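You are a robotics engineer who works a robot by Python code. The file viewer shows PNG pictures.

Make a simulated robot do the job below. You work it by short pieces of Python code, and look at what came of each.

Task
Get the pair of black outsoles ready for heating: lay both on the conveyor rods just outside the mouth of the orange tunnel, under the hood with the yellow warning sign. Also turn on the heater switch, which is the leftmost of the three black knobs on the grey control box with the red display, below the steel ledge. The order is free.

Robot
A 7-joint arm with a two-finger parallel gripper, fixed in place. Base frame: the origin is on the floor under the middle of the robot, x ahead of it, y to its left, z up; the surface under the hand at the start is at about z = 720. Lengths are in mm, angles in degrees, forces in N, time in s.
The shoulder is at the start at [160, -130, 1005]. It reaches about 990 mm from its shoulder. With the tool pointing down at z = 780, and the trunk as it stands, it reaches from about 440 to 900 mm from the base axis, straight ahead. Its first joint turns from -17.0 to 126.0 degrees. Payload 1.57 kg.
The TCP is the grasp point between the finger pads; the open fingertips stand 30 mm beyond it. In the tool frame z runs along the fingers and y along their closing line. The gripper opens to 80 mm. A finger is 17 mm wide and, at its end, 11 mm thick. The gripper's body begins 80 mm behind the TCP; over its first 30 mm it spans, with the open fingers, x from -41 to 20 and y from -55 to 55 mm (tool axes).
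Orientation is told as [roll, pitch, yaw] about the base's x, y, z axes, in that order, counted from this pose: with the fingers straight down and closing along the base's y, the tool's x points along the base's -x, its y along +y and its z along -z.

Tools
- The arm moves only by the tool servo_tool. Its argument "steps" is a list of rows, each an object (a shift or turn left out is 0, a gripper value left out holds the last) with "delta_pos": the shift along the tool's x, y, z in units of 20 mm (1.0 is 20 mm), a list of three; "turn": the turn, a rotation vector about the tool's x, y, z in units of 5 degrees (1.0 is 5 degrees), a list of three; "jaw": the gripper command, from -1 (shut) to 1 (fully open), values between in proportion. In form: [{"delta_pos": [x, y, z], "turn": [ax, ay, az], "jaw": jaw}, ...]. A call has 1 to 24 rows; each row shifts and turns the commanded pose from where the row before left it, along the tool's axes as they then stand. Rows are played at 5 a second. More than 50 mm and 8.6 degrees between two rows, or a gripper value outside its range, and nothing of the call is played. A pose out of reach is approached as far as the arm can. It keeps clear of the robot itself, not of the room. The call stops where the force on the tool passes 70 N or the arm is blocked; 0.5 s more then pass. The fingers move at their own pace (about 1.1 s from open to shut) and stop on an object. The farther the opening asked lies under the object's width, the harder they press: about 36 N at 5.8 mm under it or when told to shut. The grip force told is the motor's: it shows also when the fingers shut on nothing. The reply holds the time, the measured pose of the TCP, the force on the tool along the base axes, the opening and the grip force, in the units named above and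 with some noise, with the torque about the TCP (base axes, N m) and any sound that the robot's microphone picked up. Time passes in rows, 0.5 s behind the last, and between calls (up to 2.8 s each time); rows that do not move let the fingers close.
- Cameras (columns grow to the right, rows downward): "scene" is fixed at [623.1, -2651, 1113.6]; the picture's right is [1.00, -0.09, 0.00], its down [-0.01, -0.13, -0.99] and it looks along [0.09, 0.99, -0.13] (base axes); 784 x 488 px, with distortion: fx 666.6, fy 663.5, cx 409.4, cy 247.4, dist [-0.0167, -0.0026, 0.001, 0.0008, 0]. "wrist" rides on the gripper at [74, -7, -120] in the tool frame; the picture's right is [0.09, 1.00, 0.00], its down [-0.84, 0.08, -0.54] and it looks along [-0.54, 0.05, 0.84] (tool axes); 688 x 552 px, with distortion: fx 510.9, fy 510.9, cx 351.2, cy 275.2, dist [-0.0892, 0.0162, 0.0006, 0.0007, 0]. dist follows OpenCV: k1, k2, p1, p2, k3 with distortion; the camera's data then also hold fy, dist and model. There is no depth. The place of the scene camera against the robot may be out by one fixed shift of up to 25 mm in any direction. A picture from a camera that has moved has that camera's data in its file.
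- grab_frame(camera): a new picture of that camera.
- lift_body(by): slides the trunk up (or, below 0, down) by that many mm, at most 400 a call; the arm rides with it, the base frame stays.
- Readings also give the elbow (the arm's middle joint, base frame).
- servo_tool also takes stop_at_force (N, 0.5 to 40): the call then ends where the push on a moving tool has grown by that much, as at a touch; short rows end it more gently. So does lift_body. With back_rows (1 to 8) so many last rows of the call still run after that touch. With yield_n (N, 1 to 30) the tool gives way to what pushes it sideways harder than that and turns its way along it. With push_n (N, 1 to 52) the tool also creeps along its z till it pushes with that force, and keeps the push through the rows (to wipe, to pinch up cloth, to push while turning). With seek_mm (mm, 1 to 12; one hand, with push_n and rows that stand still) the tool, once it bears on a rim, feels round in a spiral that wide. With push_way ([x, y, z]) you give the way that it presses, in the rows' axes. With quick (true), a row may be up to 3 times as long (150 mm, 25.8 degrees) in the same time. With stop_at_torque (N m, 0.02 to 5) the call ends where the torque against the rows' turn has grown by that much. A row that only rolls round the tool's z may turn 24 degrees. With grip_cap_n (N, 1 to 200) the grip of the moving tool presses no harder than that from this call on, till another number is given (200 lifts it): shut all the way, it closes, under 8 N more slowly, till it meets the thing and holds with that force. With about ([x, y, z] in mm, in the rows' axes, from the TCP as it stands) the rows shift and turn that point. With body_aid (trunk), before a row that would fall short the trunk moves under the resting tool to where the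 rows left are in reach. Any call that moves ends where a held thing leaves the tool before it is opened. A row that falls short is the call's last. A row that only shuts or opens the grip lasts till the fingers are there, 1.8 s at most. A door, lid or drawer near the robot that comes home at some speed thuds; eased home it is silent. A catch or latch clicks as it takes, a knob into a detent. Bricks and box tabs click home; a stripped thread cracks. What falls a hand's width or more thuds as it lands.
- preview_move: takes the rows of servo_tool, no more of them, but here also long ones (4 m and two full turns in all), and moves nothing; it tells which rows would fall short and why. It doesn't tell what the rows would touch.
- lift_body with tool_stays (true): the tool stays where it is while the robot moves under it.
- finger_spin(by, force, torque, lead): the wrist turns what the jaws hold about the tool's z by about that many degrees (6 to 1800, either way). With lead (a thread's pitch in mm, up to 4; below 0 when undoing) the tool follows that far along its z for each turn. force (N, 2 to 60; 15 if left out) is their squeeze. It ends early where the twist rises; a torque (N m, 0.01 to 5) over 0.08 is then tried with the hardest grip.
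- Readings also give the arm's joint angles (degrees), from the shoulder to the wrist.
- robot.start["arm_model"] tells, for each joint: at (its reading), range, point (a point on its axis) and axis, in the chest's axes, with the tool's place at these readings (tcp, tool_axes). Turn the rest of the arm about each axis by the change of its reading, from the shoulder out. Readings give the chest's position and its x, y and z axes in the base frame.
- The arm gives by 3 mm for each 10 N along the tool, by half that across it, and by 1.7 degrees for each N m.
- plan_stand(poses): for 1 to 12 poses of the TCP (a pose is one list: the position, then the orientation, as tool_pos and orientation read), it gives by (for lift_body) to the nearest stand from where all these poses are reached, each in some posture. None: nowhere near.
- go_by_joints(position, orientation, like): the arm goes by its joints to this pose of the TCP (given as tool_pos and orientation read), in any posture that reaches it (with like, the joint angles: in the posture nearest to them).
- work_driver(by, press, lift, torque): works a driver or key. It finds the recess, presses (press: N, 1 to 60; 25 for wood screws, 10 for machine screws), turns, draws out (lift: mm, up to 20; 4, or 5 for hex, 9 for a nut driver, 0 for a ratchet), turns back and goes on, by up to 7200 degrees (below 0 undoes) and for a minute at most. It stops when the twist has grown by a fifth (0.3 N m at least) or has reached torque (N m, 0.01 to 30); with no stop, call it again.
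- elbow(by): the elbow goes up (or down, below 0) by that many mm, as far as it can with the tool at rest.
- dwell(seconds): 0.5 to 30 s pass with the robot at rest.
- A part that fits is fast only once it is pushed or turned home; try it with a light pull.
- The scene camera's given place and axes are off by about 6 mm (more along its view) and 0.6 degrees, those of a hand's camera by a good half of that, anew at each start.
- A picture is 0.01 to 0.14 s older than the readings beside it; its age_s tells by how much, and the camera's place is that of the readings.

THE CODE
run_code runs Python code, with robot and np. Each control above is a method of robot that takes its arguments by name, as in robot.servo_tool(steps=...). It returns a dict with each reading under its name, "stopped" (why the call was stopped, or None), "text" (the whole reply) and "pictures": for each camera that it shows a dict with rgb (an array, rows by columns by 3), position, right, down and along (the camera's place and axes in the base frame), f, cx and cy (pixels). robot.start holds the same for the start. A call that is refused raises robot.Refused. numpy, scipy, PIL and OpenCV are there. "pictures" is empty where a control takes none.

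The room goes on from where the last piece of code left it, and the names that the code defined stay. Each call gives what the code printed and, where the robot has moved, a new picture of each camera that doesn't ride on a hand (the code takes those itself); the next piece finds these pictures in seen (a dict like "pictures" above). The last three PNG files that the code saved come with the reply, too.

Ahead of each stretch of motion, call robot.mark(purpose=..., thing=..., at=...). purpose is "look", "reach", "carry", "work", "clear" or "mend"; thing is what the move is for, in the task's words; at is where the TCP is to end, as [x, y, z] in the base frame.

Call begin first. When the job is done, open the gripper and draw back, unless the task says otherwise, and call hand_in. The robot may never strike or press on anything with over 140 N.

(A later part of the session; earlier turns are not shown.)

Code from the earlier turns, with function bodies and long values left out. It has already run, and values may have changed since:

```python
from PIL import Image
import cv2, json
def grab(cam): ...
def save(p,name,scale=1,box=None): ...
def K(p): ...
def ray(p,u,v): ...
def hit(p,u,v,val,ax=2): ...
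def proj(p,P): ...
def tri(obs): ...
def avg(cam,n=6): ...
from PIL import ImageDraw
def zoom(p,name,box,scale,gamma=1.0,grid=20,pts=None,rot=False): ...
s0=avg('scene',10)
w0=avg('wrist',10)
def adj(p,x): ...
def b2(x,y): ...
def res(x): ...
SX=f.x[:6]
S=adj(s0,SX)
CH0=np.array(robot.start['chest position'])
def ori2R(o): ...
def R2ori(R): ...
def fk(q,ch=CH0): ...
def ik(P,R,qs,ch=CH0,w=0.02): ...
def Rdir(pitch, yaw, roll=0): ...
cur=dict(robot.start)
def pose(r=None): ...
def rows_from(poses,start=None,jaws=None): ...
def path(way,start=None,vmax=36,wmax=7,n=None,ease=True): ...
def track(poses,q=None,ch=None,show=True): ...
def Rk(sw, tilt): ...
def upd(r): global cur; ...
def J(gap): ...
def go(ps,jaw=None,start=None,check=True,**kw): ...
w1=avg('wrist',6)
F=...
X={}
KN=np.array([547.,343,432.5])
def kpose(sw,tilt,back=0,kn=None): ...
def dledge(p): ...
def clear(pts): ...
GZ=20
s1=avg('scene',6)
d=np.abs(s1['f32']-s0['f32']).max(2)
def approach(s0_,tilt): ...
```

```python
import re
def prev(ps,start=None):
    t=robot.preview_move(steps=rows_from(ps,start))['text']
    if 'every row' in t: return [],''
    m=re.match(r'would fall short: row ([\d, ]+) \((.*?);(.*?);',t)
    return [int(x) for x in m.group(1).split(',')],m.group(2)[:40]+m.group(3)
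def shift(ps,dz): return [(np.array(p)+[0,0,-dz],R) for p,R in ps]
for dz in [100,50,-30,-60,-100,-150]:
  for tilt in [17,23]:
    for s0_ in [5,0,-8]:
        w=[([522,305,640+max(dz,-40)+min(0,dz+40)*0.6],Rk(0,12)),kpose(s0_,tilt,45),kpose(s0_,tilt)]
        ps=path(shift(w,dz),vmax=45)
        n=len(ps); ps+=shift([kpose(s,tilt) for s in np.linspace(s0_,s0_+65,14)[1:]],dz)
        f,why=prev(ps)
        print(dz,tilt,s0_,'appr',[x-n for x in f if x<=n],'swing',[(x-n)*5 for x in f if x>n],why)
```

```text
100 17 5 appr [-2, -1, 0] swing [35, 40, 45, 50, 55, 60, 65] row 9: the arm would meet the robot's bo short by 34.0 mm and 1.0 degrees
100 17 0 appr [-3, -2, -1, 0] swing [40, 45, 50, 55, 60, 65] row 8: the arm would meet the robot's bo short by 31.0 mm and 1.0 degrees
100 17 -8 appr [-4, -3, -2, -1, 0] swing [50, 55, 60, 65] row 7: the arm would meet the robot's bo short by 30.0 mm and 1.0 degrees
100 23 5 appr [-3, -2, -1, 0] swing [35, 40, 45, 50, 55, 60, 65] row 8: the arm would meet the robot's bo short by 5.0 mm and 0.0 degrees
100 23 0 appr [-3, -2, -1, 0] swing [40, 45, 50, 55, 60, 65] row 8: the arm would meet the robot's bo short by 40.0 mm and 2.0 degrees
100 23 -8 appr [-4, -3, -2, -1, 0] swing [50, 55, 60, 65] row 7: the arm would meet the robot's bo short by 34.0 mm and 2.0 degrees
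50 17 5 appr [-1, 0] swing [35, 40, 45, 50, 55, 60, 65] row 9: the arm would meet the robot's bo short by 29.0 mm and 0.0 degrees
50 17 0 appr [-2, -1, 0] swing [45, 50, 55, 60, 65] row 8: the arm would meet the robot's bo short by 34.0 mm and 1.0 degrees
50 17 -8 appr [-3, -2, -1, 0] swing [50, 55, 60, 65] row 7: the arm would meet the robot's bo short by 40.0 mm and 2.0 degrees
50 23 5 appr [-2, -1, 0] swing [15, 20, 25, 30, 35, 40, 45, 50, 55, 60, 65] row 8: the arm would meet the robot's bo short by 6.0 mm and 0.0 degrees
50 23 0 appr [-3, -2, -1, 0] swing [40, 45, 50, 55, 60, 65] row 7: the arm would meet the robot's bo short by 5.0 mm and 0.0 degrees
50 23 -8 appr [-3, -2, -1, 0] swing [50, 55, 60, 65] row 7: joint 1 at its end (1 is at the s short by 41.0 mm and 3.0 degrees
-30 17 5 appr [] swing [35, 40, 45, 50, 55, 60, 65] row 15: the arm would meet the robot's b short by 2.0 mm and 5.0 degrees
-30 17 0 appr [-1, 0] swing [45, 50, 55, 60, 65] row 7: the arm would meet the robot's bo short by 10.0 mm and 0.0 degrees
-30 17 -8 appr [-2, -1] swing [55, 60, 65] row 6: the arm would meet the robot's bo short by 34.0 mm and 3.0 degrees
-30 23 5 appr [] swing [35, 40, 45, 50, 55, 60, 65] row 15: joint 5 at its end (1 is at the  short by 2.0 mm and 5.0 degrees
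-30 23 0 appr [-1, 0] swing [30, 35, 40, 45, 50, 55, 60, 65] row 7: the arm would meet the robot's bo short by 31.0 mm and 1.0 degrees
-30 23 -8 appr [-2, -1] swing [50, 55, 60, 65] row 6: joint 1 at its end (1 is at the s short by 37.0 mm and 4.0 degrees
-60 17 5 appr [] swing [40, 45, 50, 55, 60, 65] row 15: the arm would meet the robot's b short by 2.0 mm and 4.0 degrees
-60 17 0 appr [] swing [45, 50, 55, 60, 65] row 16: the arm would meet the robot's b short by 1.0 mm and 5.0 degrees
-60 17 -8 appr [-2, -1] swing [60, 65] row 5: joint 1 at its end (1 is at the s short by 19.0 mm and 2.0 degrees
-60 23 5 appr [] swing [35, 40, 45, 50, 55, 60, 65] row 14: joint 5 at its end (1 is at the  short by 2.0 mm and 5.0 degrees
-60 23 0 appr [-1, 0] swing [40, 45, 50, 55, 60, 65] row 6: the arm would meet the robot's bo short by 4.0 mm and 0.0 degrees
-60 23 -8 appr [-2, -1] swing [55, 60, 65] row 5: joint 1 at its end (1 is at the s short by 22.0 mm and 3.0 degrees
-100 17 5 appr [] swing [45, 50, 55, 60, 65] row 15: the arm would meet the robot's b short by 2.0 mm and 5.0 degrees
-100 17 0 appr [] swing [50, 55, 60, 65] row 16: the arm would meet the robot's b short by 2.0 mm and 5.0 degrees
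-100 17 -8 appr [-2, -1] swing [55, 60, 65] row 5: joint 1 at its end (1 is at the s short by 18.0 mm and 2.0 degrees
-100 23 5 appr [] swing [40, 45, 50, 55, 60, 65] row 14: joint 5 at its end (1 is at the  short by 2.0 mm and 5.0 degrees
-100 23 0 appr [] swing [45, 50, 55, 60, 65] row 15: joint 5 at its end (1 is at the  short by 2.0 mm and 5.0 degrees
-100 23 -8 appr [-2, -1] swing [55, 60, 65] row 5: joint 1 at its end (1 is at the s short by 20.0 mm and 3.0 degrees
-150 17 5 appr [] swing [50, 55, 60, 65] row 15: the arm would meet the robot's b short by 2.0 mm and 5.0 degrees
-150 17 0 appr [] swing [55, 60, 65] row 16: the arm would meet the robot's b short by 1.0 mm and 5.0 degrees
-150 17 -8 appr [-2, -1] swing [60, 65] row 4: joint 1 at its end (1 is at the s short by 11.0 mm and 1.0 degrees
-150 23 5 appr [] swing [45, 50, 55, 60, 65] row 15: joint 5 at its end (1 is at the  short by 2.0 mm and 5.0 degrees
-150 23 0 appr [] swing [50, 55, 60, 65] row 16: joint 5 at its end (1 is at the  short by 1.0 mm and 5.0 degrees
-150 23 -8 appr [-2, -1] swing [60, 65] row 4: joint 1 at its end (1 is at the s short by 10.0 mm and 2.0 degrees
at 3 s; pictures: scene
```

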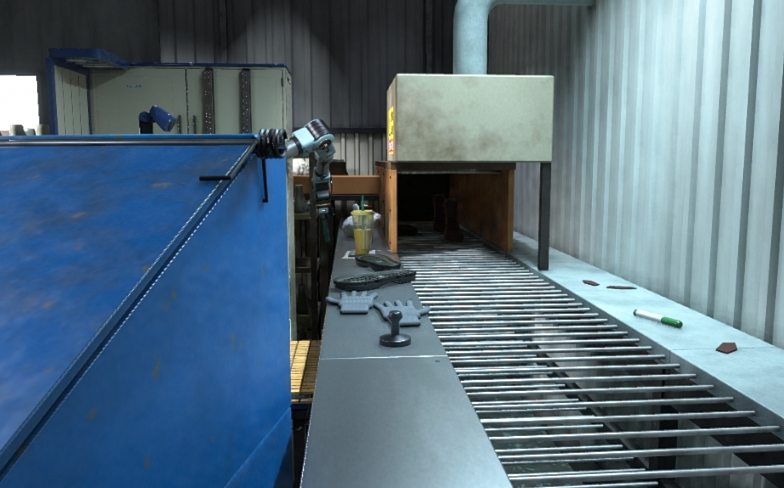

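```python
for dz in [-60,-100,-150]:
  for tilt in [17,21]:
    ch=np.array(cur['chest position'])+[0,0,dz]
    w=[([522,305,600+min(0,dz+40)*0.6],Rk(0,12)),kpose(0,tilt,45),kpose(0,tilt)]
    st=(pose()[0]+[0,0,dz],pose()[1])
    ps=path(w,start=st,vmax=45); n=len(ps)
    ps+=[kpose(s,tilt) for s in range(5,66,5)]
    o=track(ps,ch=ch,show=False)
    print(dz,tilt)
    for i in [n-2,n-1,n+1,n+3,n+5,n+6,n+7,n+8,n+9,n+10,n+11]:
        q,pts=o[i]; print('  ',(i-n+1)*5,q.round(),'elb',pts[3].round(),'fore',pts[4].round(),'clear',round(clear(pts)))
```

```text
-60 17
   -5 [ -15.  111.   76.   83. -127.   79.  107.] elb [511.   2. 792.] fore [522. 115. 749.] clear 74
   0 [ -15.  114.   78.   80. -130.   79.  104.] elb [502.   0. 772.] fore [518. 112. 728.] clear 71
   10 [  -8.  117.   77.   87. -136.   72.  108.] elb [508. -43. 757.] fore [521.  70. 716.] clear 63
   20 [  -1.  120.   76.   93. -143.   65.  111.] elb [505. -85. 738.] fore [518.  28. 697.] clear 60
   30 [   5.  124.   75.   96. -151.   56.  112.] elb [ 493. -124.  714.] fore [509. -12. 674.] clear 69
   35 [   9.  126.   74.   97. -155.   51.  113.] elb [ 483. -142.  701.] fore [502. -30. 661.] clear 79
   40 [  12.  128.   73.   97. -158.   46.  113.] elb [ 471. -159.  688.] fore [493. -47. 646.] clear 87
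   45 [  15.  131.   73.   97. -161.   41.  113.] elb [ 457. -174.  674.] fore [482. -63. 631.] clear 87
   50 [  19.  134.   73.   97. -164.   36.  112.] elb [ 437. -186.  656.] fore [468. -77. 613.] clear 87
   55 [  23.  139.   74.   96. -164.   30.  106.] elb [ 409. -196.  633.] fore [446. -89. 591.] clear 87
   60 [  26.  142.   74.   95. -164.   24.  103.] elb [ 390. -202.  620.] fore [432. -97. 576.] clear 87
-60 21
   -5 [ -15.  114.   78.   85. -134.   83.  108.] elb [503.   1. 775.] fore [510. 114. 734.] clear 78
   0 [ -15.  117.   80.   81. -136.   82.  106.] elb [495.  -1. 758.] fore [507. 111. 716.] clear 76
   10 [  -8.  119.   79.   88. -143.   75.  109.] elb [500. -43. 743.] fore [510.  70. 703.] clear 66
   20 [  -1.  122.   77.   94. -150.   68.  112.] elb [496. -84. 724.] fore [507.  30. 685.] clear 66
   30 [   5.  126.   75.   97. -157.   59.  115.] elb [ 483. -123.  702.] fore [497.  -9. 663.] clear 79
   35 [   9.  128.   74.   98. -161.   55.  116.] elb [ 474. -141.  689.] fore [489. -27. 650.] clear 88
   40 [  14.  137.   79.   98. -164.   52.  107.] elb [ 433. -160.  648.] fore [460. -47. 616.] clear 101
   45 [  21.  155.   91.   98. -164.   50.   83.] elb [ 334. -155.  581.] fore [387. -48. 562.] clear 100
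   50 [  25.  155.   86.   98. -164.   43.   85.] elb [ 329. -167.  580.] fore [383. -61. 556.] clear 102
   55 [  29.  155.   83.   97. -163.   36.   86.] elb [ 324. -177.  579.] fore [379. -73. 550.] clear 103
   60 [  32.  155.   80.   96. -162.   29.   86.] elb [ 320. -185.  578.] fore [375. -83. 544.] clear 103
-100 17
   -5 [ -15.  104.   74.   87. -120.   79.  110.] elb [526.   6. 797.] fore [533. 119. 755.] clear 68
   0 [ -15.  107.   74.   84. -123.   78.  108.] elb [520.   5. 779.] fore [531. 117. 736.] clear 61
   10 [  -8.  109.   74.   91. -130.   71.  112.] elb [529. -38. 766.] fore [537.  75. 725.] clear 51
   20 [  -2.  112.   73.   97. -138.   64.  116.] elb [529. -80. 747.] fore [536.  34. 706.] clear 42
   30 [   4.  116.   72.  101. -147.   57.  119.] elb [ 521. -120.  721.] fore [529.  -7. 681.] clear 41
   35 [   8.  118.   72.  102. -151.   53.  119.] elb [ 512. -139.  706.] fore [523. -26. 666.] clear 50
   40 [  11.  121.   72.  102. -156.   48.  120.] elb [ 502. -158.  689.] fore [515. -44. 650.] clear 60
   45 [  14.  124.   71.  103. -160.   44.  120.] elb [ 488. -174.  672.] fore [505. -61. 632.] clear 74
   50 [  17.  127.   71.  102. -164.   39.  120.] elb [ 471. -189.  653.] fore [493. -77. 614.] clear 87
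   55 [  22.  134.   73.  102. -164.   34.  112.] elb [ 434. -203.  616.] fore [465. -91. 581.] clear 87
   60 [  26.  139.   74.  101. -164.   29.  107.] elb [ 407. -210.  595.] fore [ 446. -101.  560.] clear 87
-100 21
   -5 [ -15.  107.   75.   89. -127.   83.  112.] elb [520.   5. 779.] fore [523. 119. 740.] clear 69
   0 [ -15.  109.   76.   86. -129.   82.  110.] elb [516.   4. 765.] fore [522. 117. 724.] clear 62
   10 [  -9.  111.   75.   93. -136.   75.  114.] elb [523. -38. 752.] fore [527.  76. 712.] clear 50
   20 [  -2.  114.   74.   98. -144.   68.  118.] elb [523. -79. 733.] fore [526.  36. 694.] clear 41
   30 [   4.  118.   73.  102. -153.   61.  121.] elb [ 513. -118.  708.] fore [519.  -4. 670.] clear 49
   35 [   7.  120.   72.  103. -158.   57.  122.] elb [ 505. -137.  694.] fore [513. -22. 656.] clear 57
   40 [  10.  123.   72.  103. -162.   52.  123.] elb [ 494. -155.  678.] fore [505. -40. 640.] clear 68
   45 [  20.  145.   85.  104. -164.   53.   96.] elb [ 389. -171.  574.] fore [427. -57. 559.] clear 102
   50 [  24.  151.   86.  103. -164.   48.   90.] elb [ 355. -175.  554.] fore [402. -65. 539.] clear 103
   55 [  28.  152.   83.  103. -164.   41.   90.] elb [ 343. -184.  548.] fore [393. -76. 530.] clear 103
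   60 [  32.  153.   80.  102. -163.   34.   89.] elb [ 333. -191.  545.] fore [385. -85. 522.] clear 103
-150 17
   -5 [ -15.   96.   72.   91. -113.   78.  112.] elb [537.   8. 800.] fore [540. 123. 761.] clear 63
   0 [ -15.   99.   72.   89. -115.   78.  111.] elb [534.   8. 782.] fore [541. 121. 741.] clear 54
   10 [  -9.  100.   72.   96. -123.   71.  116.] elb [544. -34. 771.] fore [547.  80. 731.] clear 43
   20 [  -3.  103.   72.  101. -132.   64.  120.] elb [548. -75. 752.] fore [549.  39. 712.] clear 30
   30 [   3.  107.   72.  105. -142.   58.  123.] elb [ 543. -116.  724.] fore [545.  -1. 686.] clear 19
   35 [   6.  110.   72.  107. -147.   54.  125.] elb [ 537. -136.  706.] fore [541. -21. 669.] clear 25
   40 [  10.  113.   71.  108. -152.   51.  125.] elb [ 528. -155.  688.] fore [534. -40. 651.] clear 34
   45 [  13.  116.   71.  108. -157.   47.  126.] elb [ 516. -173.  667.] fore [526. -58. 632.] clear 46
   50 [  16.  120.   71.  108. -162.   42.  126.] elb [ 502. -189.  646.] fore [515. -74. 611.] clear 60
   55 [  20.  126.   73.  108. -164.   38.  121.] elb [ 473. -206.  609.] fore [494. -91. 579.] clear 87
   60 [  25.  133.   74.  107. -164.   34.  114.] elb [ 437. -216.  573.] fore [ 468. -103.  547.] clear 87
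-150 21
   -5 [ -15.  100.   74.   92. -120.   83.  114.] elb [533.   8. 779.] fore [532. 123. 742.] clear 60
   0 [ -15.  101.   74.   90. -122.   81.  113.] elb [531.   7. 768.] fore [533. 122. 728.] clear 53
   10 [  -9.  103.   74.   97. -129.   75.  118.] elb [540. -33. 755.] fore [539.  82. 717.] clear 40
   20 [  -3.  106.   73.  103. -138.   69.  122.] elb [543. -73. 736.] fore [540.  42. 699.] clear 25
   30 [   3.  110.   72.  107. -148.   62.  126.] elb [ 538. -113.  709.] fore [536.   2. 674.] clear 24
   35 [   6.  112.   72.  108. -153.   59.  127.] elb [ 531. -133.  693.] fore [531. -17. 658.] clear 31
   40 [   9.  115.   72.  109. -158.   55.  128.] elb [ 523. -151.  676.] fore [525. -36. 641.] clear 39
   45 [  12.  118.   71.  109. -163.   51.  129.] elb [ 511. -169.  657.] fore [517. -53. 623.] clear 51
   50 [  20.  135.   80.  109. -164.   51.  110.] elb [ 437. -191.  566.] fore [462. -73. 551.] clear 103
   55 [  25.  144.   82.  109. -164.   46.  100.] elb [ 390. -195.  528.] fore [428. -81. 519.] clear 103
   60 [  29.  147.   81.  108. -164.   40.   98.] elb [ 367. -201.  515.] fore [412. -89. 503.] clear 103
at 3 s; pictures: none, as the robot has not moved
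```

```python
def skel(q,ch):
    p,R,pts=fk(np.array(q),np.array(ch)); return np.vstack([pts[1:],p])
S1=adj(s1,SX)
sk0=skel(robot.start['joint angles'],CH0); sk1=skel(cur['joint angles'],cur['chest position'])
zoom(s0,'a.png',(230,60,360,180),8,0.7,grid=10,pts=proj(S,sk0))
zoom(s1,'b.png',(270,105,360,250),8,0.7,grid=10,pts=proj(S1,sk1))
print(sk1,cur['elbow'])
```

```text
[[ 160.7 -130.7 1005.8]
 [ 262.4 -102.9 1064.8]
 [ 502.1   -4.5 1182.7]
 [ 522.1  102.  1129.3]
 [ 495.2  295.3  984.6]
 [ 502.5  295.   915. ]
 [ 518.6  294.5  760.8]] [499.2, -4.6, 1184.4]
at 3 s; pictures: a.png, b.png
```

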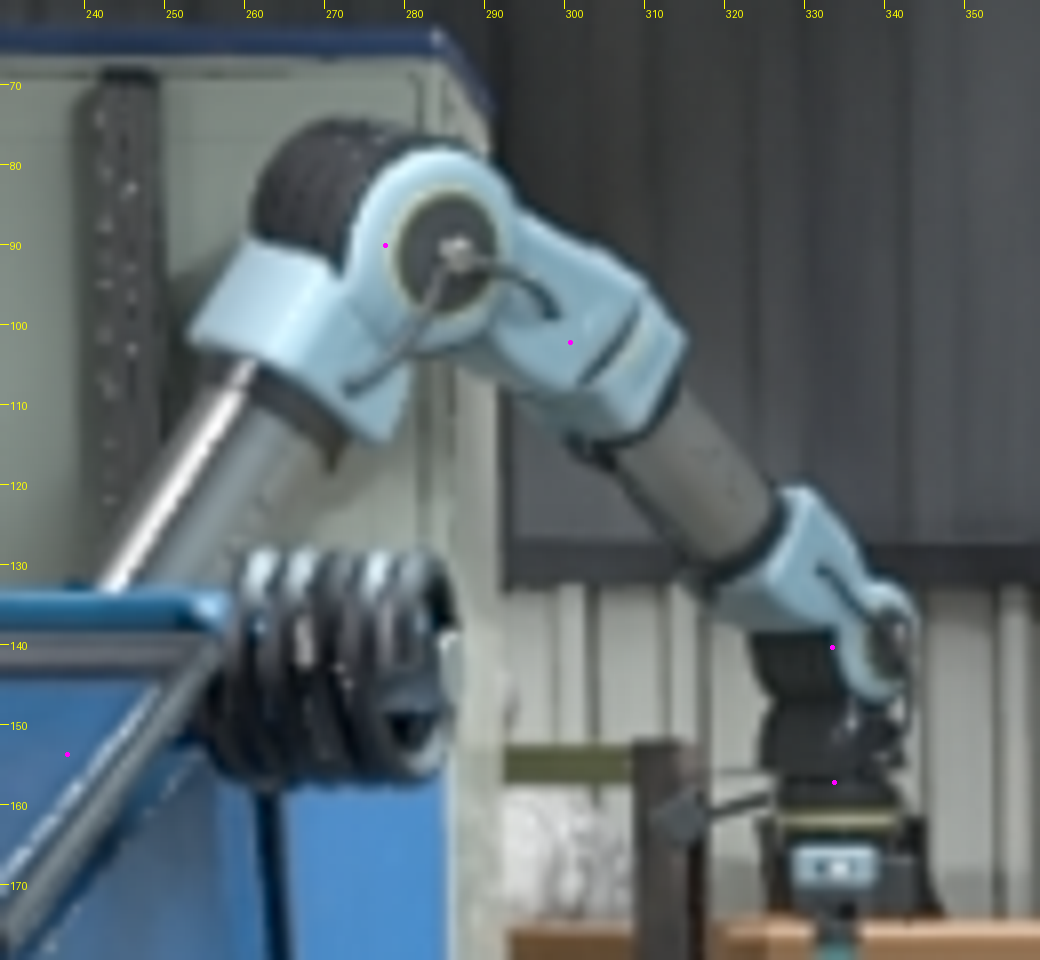

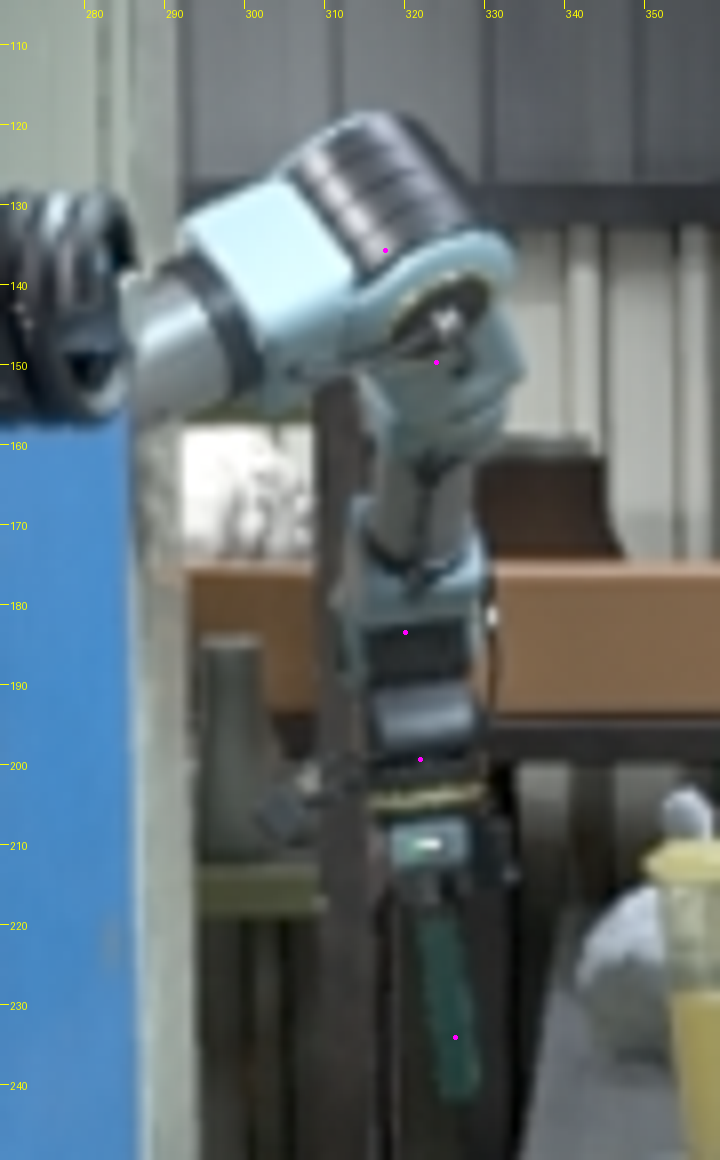

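```python
def npose(t,s,T,kn=None):
    R=Rk(s,T); return ((KN if kn is None else kn)-R@np.array(t,float),R)
def clear2(pts):
    e=dledge(pts[3])-70; h=dledge(pts[4])-48
    f=min(dledge(pts[4]+(pts[5]-pts[4])*t) for t in np.linspace(0,1,12))-42
    return round(e),round(h),round(f)
for s,T in [(8,23),(12,23),(16,23)]:
    w=[([521,303,650],Rk(s*.3,14)),npose([-2,3,60],s,T)]
    ps=path(w); n=len(ps)
    ps2=ps+path([npose([-2,7,2],s,T)],start=ps[-1])
    ps2+=[npose([-2,13,2],s,T),npose([5.8,13,20.5],s,T)]
    print(s,T,n,prev(ps2))
    o=track(ps2,show=False)
    for (P,R),(q,pts) in list(zip(ps2,o))[3:]: print('  ',P,q.round(),round(np.linalg.norm(fk(q,np.array(cur['chest position']))[0]-P),1),pts[3].round(),clear2(pts))
```

```text
8 23 9 ([9], "row 9: the arm would meet the robot's bo short by 4.0 mm and 0.0 degrees")
   [521.1 304.2 638.2] [ -15.   80.   57.  101. -102.   60.  122.] 0.0 [ 539.    4. 1055.] (266, 226, 125)
   [521.3 308.6 603.8] [ -15.   86.   57.  100. -110.   61.  124.] 0.0 [ 542.    5. 1016.] (227, 186, 102)
   [521.5 314.3 569.5] [ -15.   92.   58.   97. -118.   63.  126.] 0.0 [541.   5. 974.] (185, 144, 85)
   [521.6 321.1 535.3] [ -15.   98.   59.   94. -125.   65.  127.] 0.0 [535.   4. 931.] (143, 102, 69)
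   [521.7 328.7 501.3] [ -15.  105.   61.   90. -132.   66.  126.] 0.0 [524.   2. 886.] (100, 62, 52)
   [521.7 332.5 486. ] [ -15.  108.   62.   88. -135.   67.  125.] 0.0 [517.   0. 865.] (82, 46, 44)
   [527.9 333.4 471.3] [ -15.  110.   63.   85. -137.   66.  123.] 0.0 [512.  -1. 852.] (71, 35, 36)
   [539.3 335.1 444.6] [ -15.  114.   65.   80. -139.   64.  119.] 0.0 [500.  -3. 826.] (53, 18, 23)
   [544.4 335.9 432.6] [ -15.  116.   66.   77. -140.   64.  117.] 0.0 [493.  -5. 813.] (45, 14, 20)
   [544.4 330.  431.7] [ -14.  116.   66.   78. -141.   64.  118.] 0.0 [495. -10. 812.] (44, 13, 19)
   [544.3 327.2 451.6] [ -13.  115.   66.   82. -140.   66.  118.] 0.0 [503. -17. 823.] (49, 15, 20)
12 23 9 ([8, 9], "row 8: the arm would meet the robot's bo short by 9.0 mm and 1.0 degrees")
   [521.1 304.2 638. ] [ -15.   79.   55.  102. -103.   57.  123.] 0.0 [ 538.    4. 1062.] (273, 231, 125)
   [521.3 308.2 603.6] [ -15.   84.   55.  101. -111.   58.  127.] 0.0 [ 542.    4. 1025.] (236, 192, 101)
   [521.5 313.2 569.1] [ -15.   90.   55.   99. -119.   59.  130.] 0.0 [542.   4. 986.] (197, 152, 85)
   [521.6 319.  534.8] [ -15.   95.   55.   96. -126.   60.  132.] 0.0 [538.   4. 946.] (158, 112, 69)
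   [521.7 325.6 500.5] [ -15.  101.   56.   93. -134.   61.  133.] 0.0 [530.   2. 906.] (118, 73, 53)
   [521.7 328.7 485.1] [ -15.  104.   57.   91. -137.   61.  133.] 0.0 [525.   1. 887.] (101, 57, 46)
   [527.9 330.7 470.5] [ -15.  106.   57.   88. -138.   60.  131.] 0.0 [520.  -0. 873.] (88, 44, 37)
   [539.3 334.3 444. ] [ -15.  111.   59.   82. -140.   58.  127.] 0.0 [509.  -3. 845.] (66, 23, 23)
   [544.4 335.9 432.1] [ -15.  113.   60.   79. -141.   58.  125.] 0.0 [503.  -4. 832.] (57, 15, 19)
   [544.4 330.1 430.8] [ -14.  113.   60.   80. -141.   58.  125.] 0.0 [505.  -9. 832.] (55, 14, 18)
   [544.3 325.9 450.5] [ -13.  111.   60.   84. -141.   60.  125.] 0.0 [513. -16. 844.] (63, 21, 20)
16 23 9 ([8, 9], "row 8: the arm would meet the robot's bo short by 21.0 mm and 2.0 degrees")
   [521.1 304.1 637.8] [ -15.   78.   54.  103. -104.   55.  125.] 0.0 [ 538.    3. 1068.] (278, 234, 124)
   [521.3 307.8 603.1] [ -15.   83.   53.  102. -113.   55.  130.] 0.0 [ 541.    4. 1033.] (244, 197, 101)
   [521.5 312.1 568.5] [ -15.   88.   53.  100. -121.   55.  134.] 0.0 [542.   4. 997.] (207, 158, 84)
   [521.6 317.  534. ] [ -15.   93.   52.   98. -129.   56.  137.] 0.0 [540.   3. 959.] (170, 120, 69)
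   [521.7 322.5 499.5] [ -15.   99.   52.   95. -137.   56.  140.] 0.0 [534.   1. 920.] (132, 81, 54)
   [521.7 325.1 484. ] [ -15.  101.   52.   93. -140.   56.  140.] 0.0 [530.   0. 903.] (116, 65, 47)
   [527.9 328.1 469.6] [ -15.  104.   53.   90. -141.   55.  139.] 0.0 [525.  -1. 888.] (102, 51, 38)
   [539.3 333.5 443.4] [ -15.  108.   55.   84. -142.   53.  134.] 0.0 [516.  -3. 860.] (77, 28, 23)
   [544.4 336.  431.6] [ -15.  110.   56.   81. -143.   53.  132.] 0.0 [510.  -4. 846.] (66, 19, 18)
   [544.4 330.2 429.9] [ -14.  110.   55.   82. -144.   53.  133.] 0.0 [512.  -8. 846.] (65, 17, 17)
   [544.3 324.7 449.2] [ -13.  108.   56.   86. -143.   54.  133.] 0.0 [520. -17. 859.] (75, 26, 20)
at 3 s; pictures: scene
```

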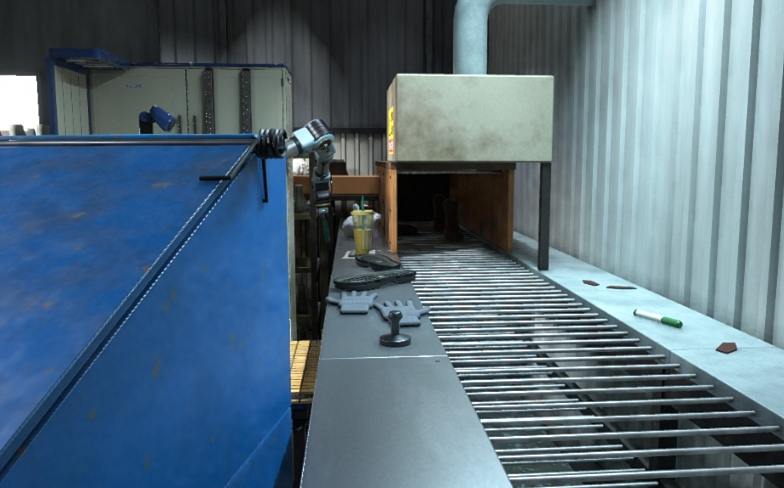

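```python
s,T=12,22
w=[([523,303,650],Rk(3,11)),([531,328,486],Rk(s,19))]
ps=path(w); n=len(ps)
ps2=ps+path([npose([-2,7,5],s,T)],start=ps[-1])
ps2+=[npose([-2,13,5],s,T),npose([5.8,13,23.5],s,T)]
f=prev(ps2); print(n,f)
o=track(ps2,show=False)
for (P,R),(q,pts) in list(zip(ps2,o))[3:]: print('  ',P,q.round(),pts[3].round(),clear2(pts))
if not f[0]:
    robot.mark(purpose='reach',thing='heater switch',at=[531,328,486])
    r=go(ps,J(56))
    w2=avg('wrist',6); zoom(w2,'a.png',(0,0,688,552),1.6,0.6,grid=50,pts=proj(w2,[KN,X['ptr'],X['off'],X['on']]))
```

```text
9 ([], '')
   [523.5 304.1 638.4] [-15.  78.  55. 100. -98.  55. 118.] [ 538.    3. 1067.] (277, 235, 120)
   [525.  308.1 604. ] [ -15.   83.   54.   99. -106.   55.  122.] [ 541.    4. 1033.] (243, 199, 93)
   [526.6 312.9 569.7] [ -15.   88.   54.   97. -113.   55.  125.] [542.   4. 997.] (208, 161, 72)
   [528.3 318.6 535.5] [ -15.   93.   54.   94. -120.   55.  128.] [540.   4. 960.] (171, 123, 58)
   [530.2 324.9 501.3] [ -15.   99.   54.   91. -127.   55.  129.] [534.   2. 922.] (134, 85, 44)
   [531. 328. 486.] [ -15.  101.   55.   89. -131.   55.  130.] [530.   1. 904.] (117, 68, 38)
   [534.4 330.  471.9] [ -15.  104.   56.   87. -133.   55.  129.] [525.   0. 887.] (101, 52, 31)
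   [540.5 333.7 446.4] [ -15.  109.   58.   82. -137.   56.  126.] [513.  -2. 854.] (72, 26, 22)
   [543.3 335.3 434.8] [ -15.  112.   60.   80. -139.   57.  125.] [506.  -3. 838.] (61, 17, 19)
   [543.3 329.5 433.6] [ -14.  112.   59.   81. -139.   57.  125.] [508.  -8. 838.] (60, 16, 18)
   [543.6 325.3 453.2] [ -13.  110.   60.   84. -139.   59.  125.] [516. -16. 850.] (68, 24, 20)
stopped None | pos [531.8, 326.8, 485.1] ori [12.4, -18.6, -3.9] F [0.3, 0.3, 0.6] T [0.0, -0.05, 0.02] gap 56.0 0.0 | q [-10.0, 109.2, 64.0, 89.2, -135.5, 62.4, 121.0] elb [525.0, -31.6, 858.4] chest [161.8, 1.2, 1003.8]
["joints allow a turn about the tool's z of: [20.0, -300.0]"]
at 5 s; pictures: scene, a.png
```

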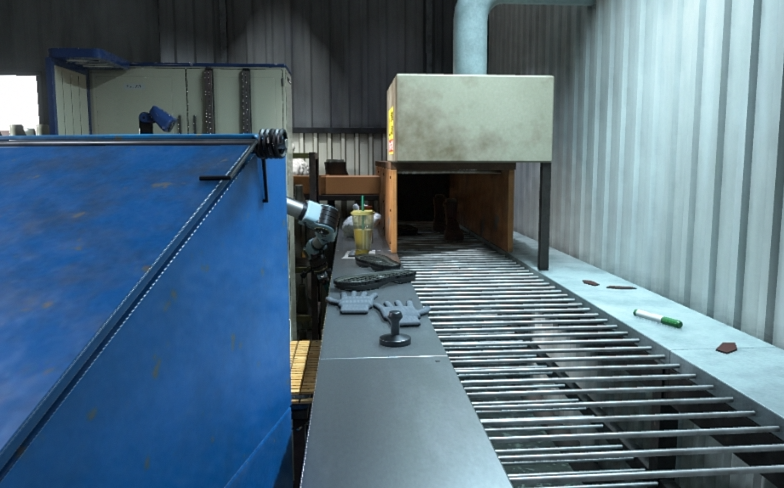

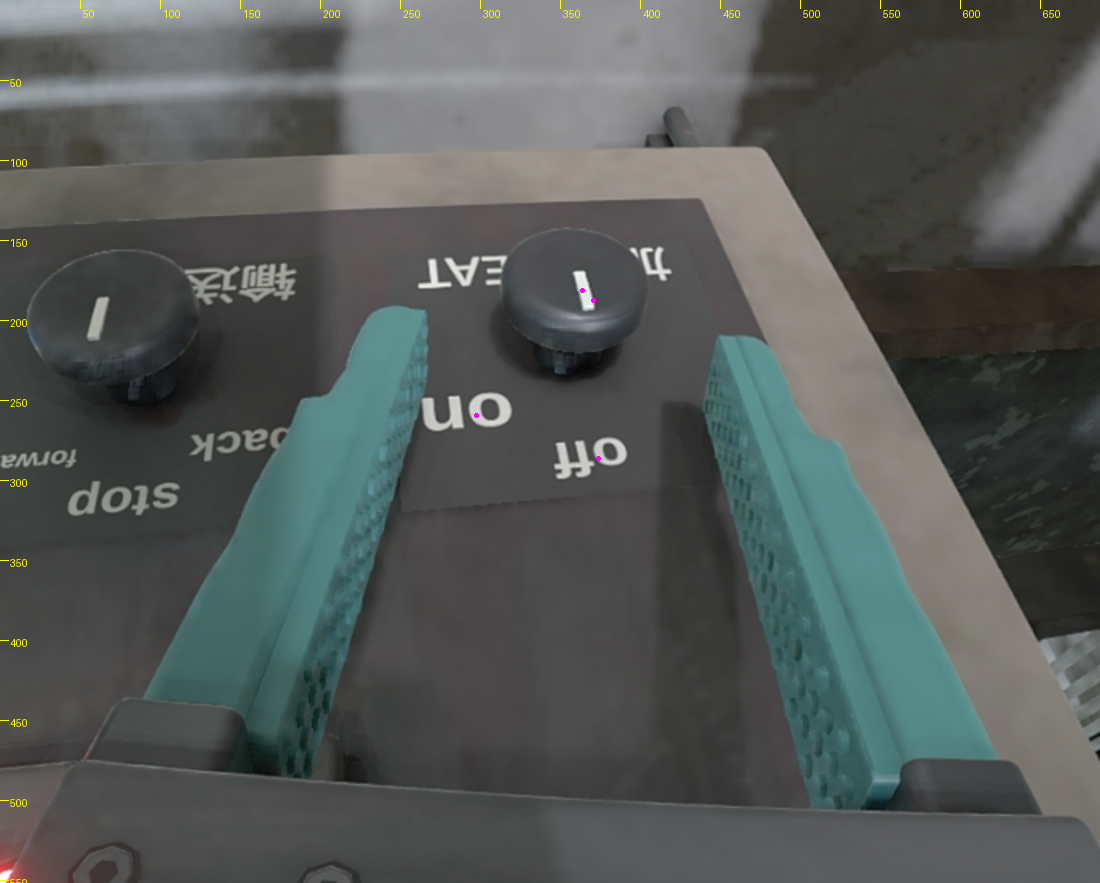

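```python
F2={'ptr':(364.5,180.8),'head':(358.5,181.5),'off':(369,285),'on':(291.5,256)}
for k,c in F2.items():
    a,b=F[k]; print(k,*tri([(w0,*a),(w1,*b),(w2,*c)]),'|',*tri([(w1,*b),(w2,*c)]))
ch=np.array(cur['chest position'])
p,R,pts=fk(np.array(cur['joint angles']),ch); print(p,pts,clear2(pts))
print(hit(w2,313,184,546,0),hit(w2,404,179,546,0))
for s,T in [(12,22),(15,22),(12,25)]:
    ps2=path([npose([-2,7,6],s,T)])
    ps2+=[npose([-2,13,6],s,T),npose([5.8,13,24.5],s,T)]
    print(s,T,prev(ps2))
    o=track(ps2,show=False)
    for (P,R),(q,pts) in list(zip(ps2,o)): print('  ',P,q.round(),pts[3].round(),pts[4].round(),clear2(pts))
zoom(avg('scene',6),'b.png',(280,185,360,290),9,0.6,grid=10)
```

```text
ptr [542.  343.1 438.3] [array([-1.1, -0.2]), array([0.1, 0.1]), array([3.7, 0.4])] | [542.3 342.5 437.5] [array([-0.7,  0.1]), array([ 1.7, -0.4])]
head [548.3 342.8 431.5] [array([-0.8, -0.1]), array([-0.4, -0. ]), array([3.5, 0.2])] | [548.6 342.5 430.7] [array([-0.9,  0.1]), array([ 2.2, -0.4])]
off [569.8 342.8 463.7] [array([-0.7, -0.2]), array([-0.3,  0.2]), array([ 3., -0.])] | [569.9 342.4 463.5] [array([-0.8,  0.1]), array([ 1.9, -0.4])]
on [569.7 316.4 447.5] [array([-1. , -0.4]), array([-0.3,  0.1]), array([4. , 0.5])] | [569.8 315.8 447. ] [array([-1. , -0.1]), array([ 2.3, -0.2])]
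[532.3 328.5 485.5] [[ 161.4 -129.2  904.2]
 [ 161.3 -129.3 1004.2]
 [ 273.7 -109.5  964.5]
 [ 524.3  -29.6  855.8]
 [ 528.3   74.9  795.3]
 [ 459.1  284.4  693.7]
 [ 481.9  298.1  628.9]] (71, 35, 28)
[546.  324.  433.9] [546.  358.2 433.6]
12 22 ([], '')
   [534.9 329.1 471.5] [ -11.  110.   63.   87. -137.   62.  122.] [520. -26. 847.] [525.  77. 785.] (64, 27, 24)
   [540.4 333.3 446.9] [ -12.  113.   63.   83. -140.   60.  122.] [510. -16. 833.] [519.  84. 766.] (54, 15, 18)
   [542.9 335.2 435.8] [ -13.  114.   62.   81. -141.   59.  122.] [505. -12. 826.] [515.  87. 758.] (50, 12, 16)
   [542.9 329.3 434.5] [ -13.  114.   62.   81. -141.   59.  123.] [507. -17. 826.] [516.  82. 757.] (49, 11, 15)
   [543.2 325.1 454.1] [ -11.  112.   62.   85. -140.   61.  123.] [515. -25. 837.] [522.  76. 771.] (56, 17, 18)
15 22 ([], '')
   [534.9 329.1 471.4] [ -10.  111.   63.   88. -138.   61.  122.] [520. -29. 846.] [525.  74. 783.] (63, 25, 23)
   [540.4 333.1 446.5] [ -11.  113.   63.   84. -142.   58.  124.] [511. -26. 829.] [519.  75. 762.] (50, 12, 16)
   [542.9 335.  435.3] [ -12.  114.   62.   82. -144.   57.  124.] [506. -24. 821.] [516.  75. 753.] (45, 9, 14)
   [542.9 329.2 433.8] [ -11.  115.   62.   83. -144.   57.  125.] [508. -29. 821.] [517.  70. 752.] (44, 7, 13)
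   [543.2 324.  453.2] [  -9.  113.   62.   86. -144.   59.  125.] [516. -37. 832.] [522.  63. 766.] (51, 13, 15)
12 25 ([], '')
   [534.8 329.1 471.5] [ -11.  110.   63.   87. -138.   62.  122.] [519. -25. 847.] [524.  78. 784.] (64, 27, 25)
   [540.2 333.3 446.7] [ -13.  113.   62.   83. -142.   61.  125.] [508. -13. 831.] [514.  87. 764.] (53, 17, 21)
   [542.7 335.2 435.5] [ -14.  114.   62.   81. -144.   61.  126.] [503.  -8. 824.] [510.  91. 754.] (49, 14, 20)
   [542.7 329.3 434.3] [ -13.  114.   61.   82. -145.   61.  126.] [504. -13. 823.] [511.  85. 754.] (48, 13, 19)
   [541.9 325.2 453.9] [ -12.  112.   61.   86. -144.   63.  126.] [512. -21. 835.] [516.  80. 768.] (55, 18, 22)
at 5 s; pictures: scene, b.png
```

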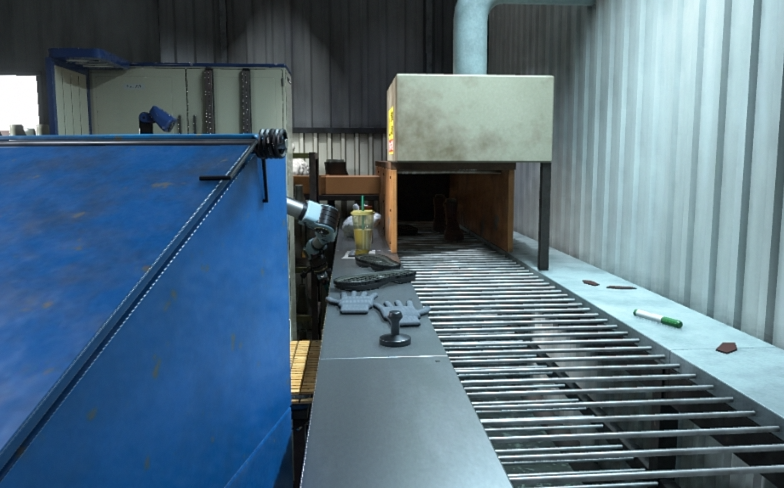

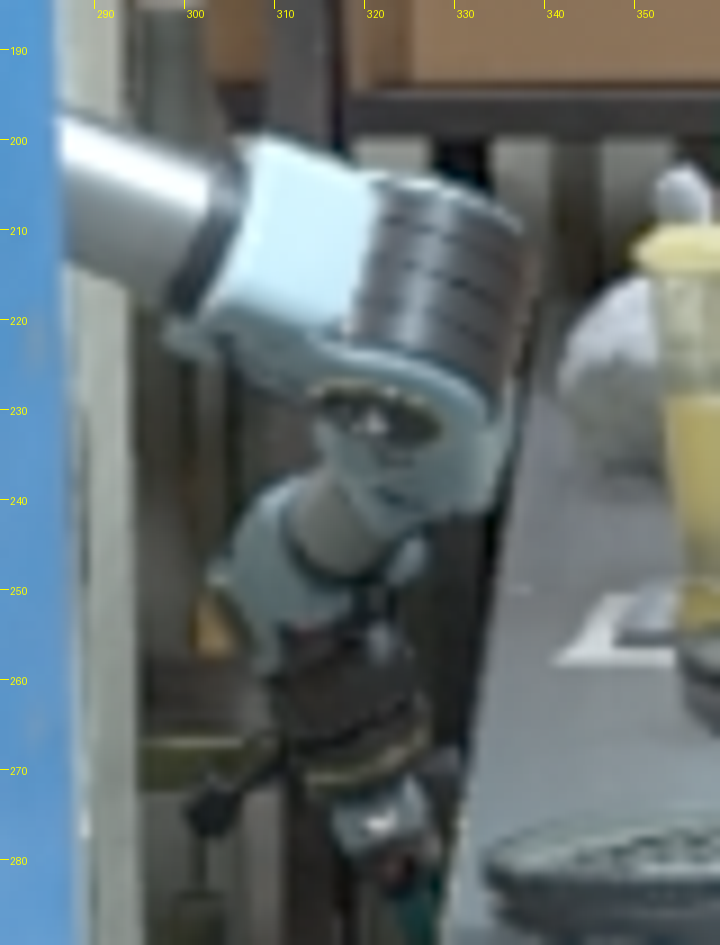

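```python
KN=np.array([547.,341.5,431.5]); s,T=12,24
tgt=npose([-2,7.5,6],s,T)
robot.mark(purpose='reach',thing='heater switch',at=tgt[0].round().tolist())
r=go(path([tgt],vmax=20))
p,R,pts=fk(np.array(cur['joint angles']),np.array(cur['chest position'])); print(clear2(pts))
w3=avg('wrist',4); zoom(w3,'a.png',(0,0,688,552),1.6,0.6,grid=50,pts=proj(w3,[KN]))
```

```text
stopped None | pos [543.8, 332.6, 433.9] ori [13.6, -23.3, -5.3] F [-0.5, -0.2, -0.8] T [0.0, -0.02, 0.02] gap 56.0 0.1 | q [-13.3, 114.4, 62.2, 80.4, -143.6, 59.7, 124.0] elb [499.8, -14.8, 823.9] chest [161.3, 0.2, 1005.6]
["joints allow a turn about the tool's z of: [0.0, -300.0]"]
(49, 13, 18)
at 6 s; pictures: scene, a.png
```

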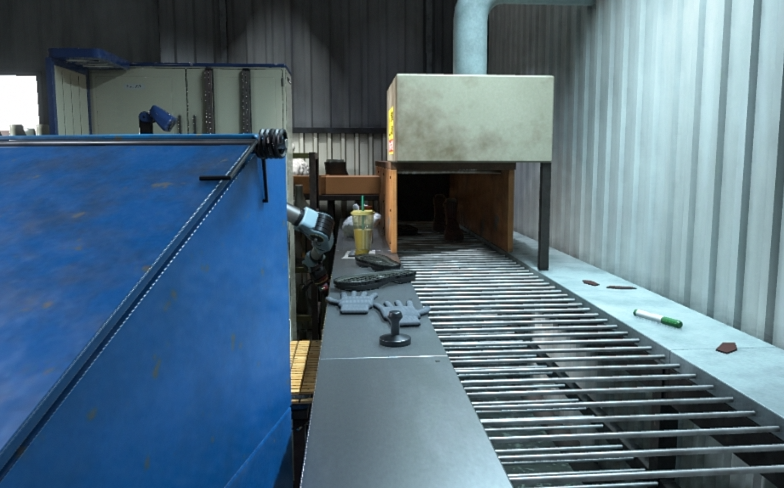

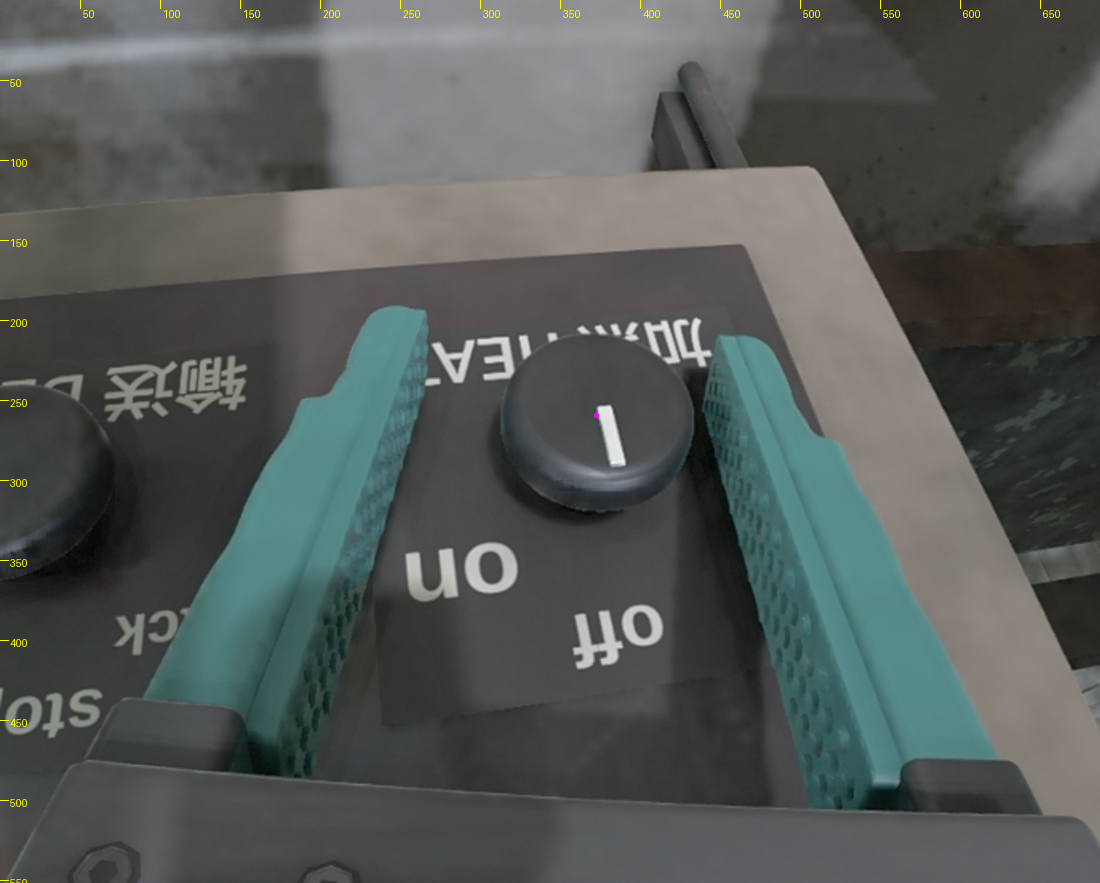

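```python
p,R=pose()
up=np.array([0,-np.sin(np.radians(s)),np.cos(np.radians(s))])
d=R.T@up*20/5/20
robot.mark(purpose='work',thing='heater switch',at=(p+up*20-R[:,1]*7).round().tolist())
rw=[{'delta_pos':[0,0,0]}]*5+[{'delta_pos':d.tolist()}]*5
r=upd(robot.servo_tool(steps=rw,push_n=14,push_way=[0,-1,0]))
w4=avg('wrist',4); zoom(w4,'a.png',(0,0,688,552),1.6,0.6,grid=50,pts=proj(w4,[KN]))
```

```text
stopped None | pos [545.9, 322.2, 451.4] ori [14.2, -23.4, -5.5] F [2.8, 15.8, -5.9] T [0.12, 0.0, 0.01] gap 57.8 6.9 | q [-10.6, 112.7, 61.5, 85.2, -144.2, 60.8, 125.2] elb [511.3, -28.8, 831.8] chest [161.4, 0.5, 1005.4]
["joints allow a turn about the tool's z of: [10.0, -300.0]", 'heard: click']
at 8 s; pictures: scene, a.png
```

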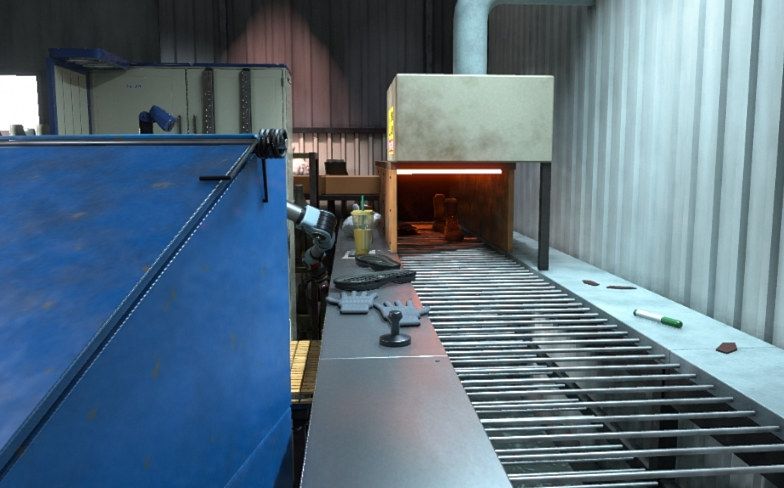

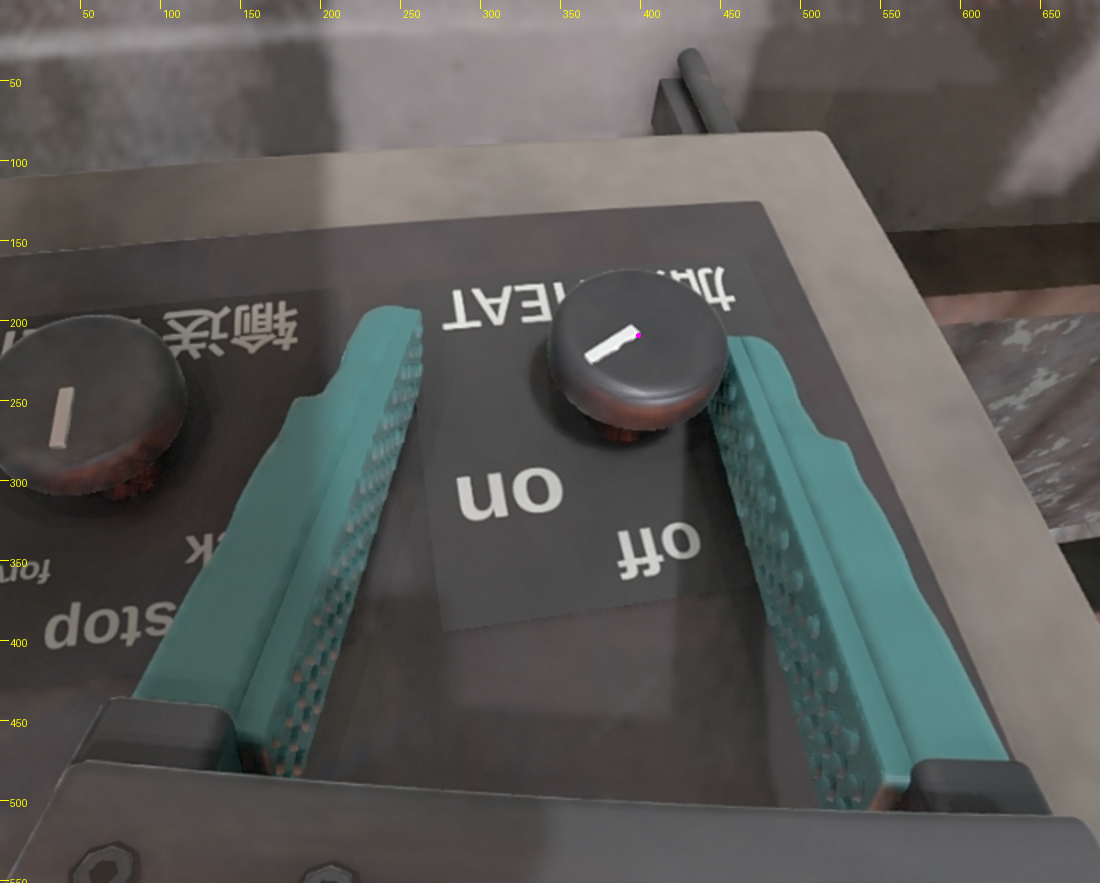

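```python
a,b=hit(w4,398,206,542,0),hit(w4,368,224,542,0); print('pointer deg',np.degrees(np.arctan2(-(b-a)[1],(b-a)[2])))
def topview(p,z,xr,yr,sc=2.0,gamma=0.7,name='a.png',marks=None,step=50):
    # x up, y to the left (robot's view)
    xs=np.arange(xr[1],xr[0],-1/sc); ys=np.arange(yr[1],yr[0],-1/sc)
    Y,Xx=np.meshgrid(ys,xs); P=np.stack([Xx.ravel(),Y.ravel(),np.full(Xx.size,z)],1)-np.array(p['position'])
    cx,cy,cz=P@p['right'],P@p['down'],P@p['along']
    x,y=cx/cz,cy/cz; r2=x*x+y*y; k1,k2,p1,p2,k3=p['dist']; f=1+k1*r2+k2*r2*r2
    u=(x*f+2*p1*x*y+p2*(r2+2*x*x))*p['f']+p['cx']; v=(y*f+p1*(r2+2*y*y)+2*p2*x*y)*p['fy']+p['cy']
    u[(cz<=0)|(r2>1.5)]=-10
    src=(255*(p.get('f32',p['rgb'])/255.)**gamma).astype(np.float32)
    o=cv2.remap(src,u.reshape(Xx.shape).astype(np.float32),v.reshape(Xx.shape).astype(np.float32),cv2.INTER_CUBIC).clip(0,255).astype(np.uint8)
    if name:
        im=Image.fromarray(o); d=ImageDraw.Draw(im)
        for x in range(int(np.ceil(xr[0]/step))*step,int(xr[1]),step):
            d.text((2,(xr[1]-x)*sc-5),str(x),fill=(255,255,0))
            for y in range(int(np.ceil(yr[0]/step))*step,int(yr[1]),step):
                X_,Y_=(yr[1]-y)*sc,(xr[1]-x)*sc; d.line([X_-4,Y_,X_+4,Y_],fill=(255,255,0)); d.line([X_,Y_-4,X_,Y_+4],fill=(255,255,0))
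        for y in range(int(np.ceil(yr[0]/step))*step,int(yr[1]),step): d.text(((yr[1]-y)*sc-12,2),str(y),fill=(255,255,0))
        for m in (marks if marks is not None else []):
            X_,Y_=(yr[1]-m[1])*sc,(xr[1]-m[0])*sc; d.ellipse([X_-2,Y_-2,X_+2,Y_+2],fill=(255,0,255))
        im.save(name)
    return o
topview(S,748,(520,1100),(-900,0),1.3)
```

```text
pointer deg 61.294758547378414
at 8 s; pictures: a.png
```

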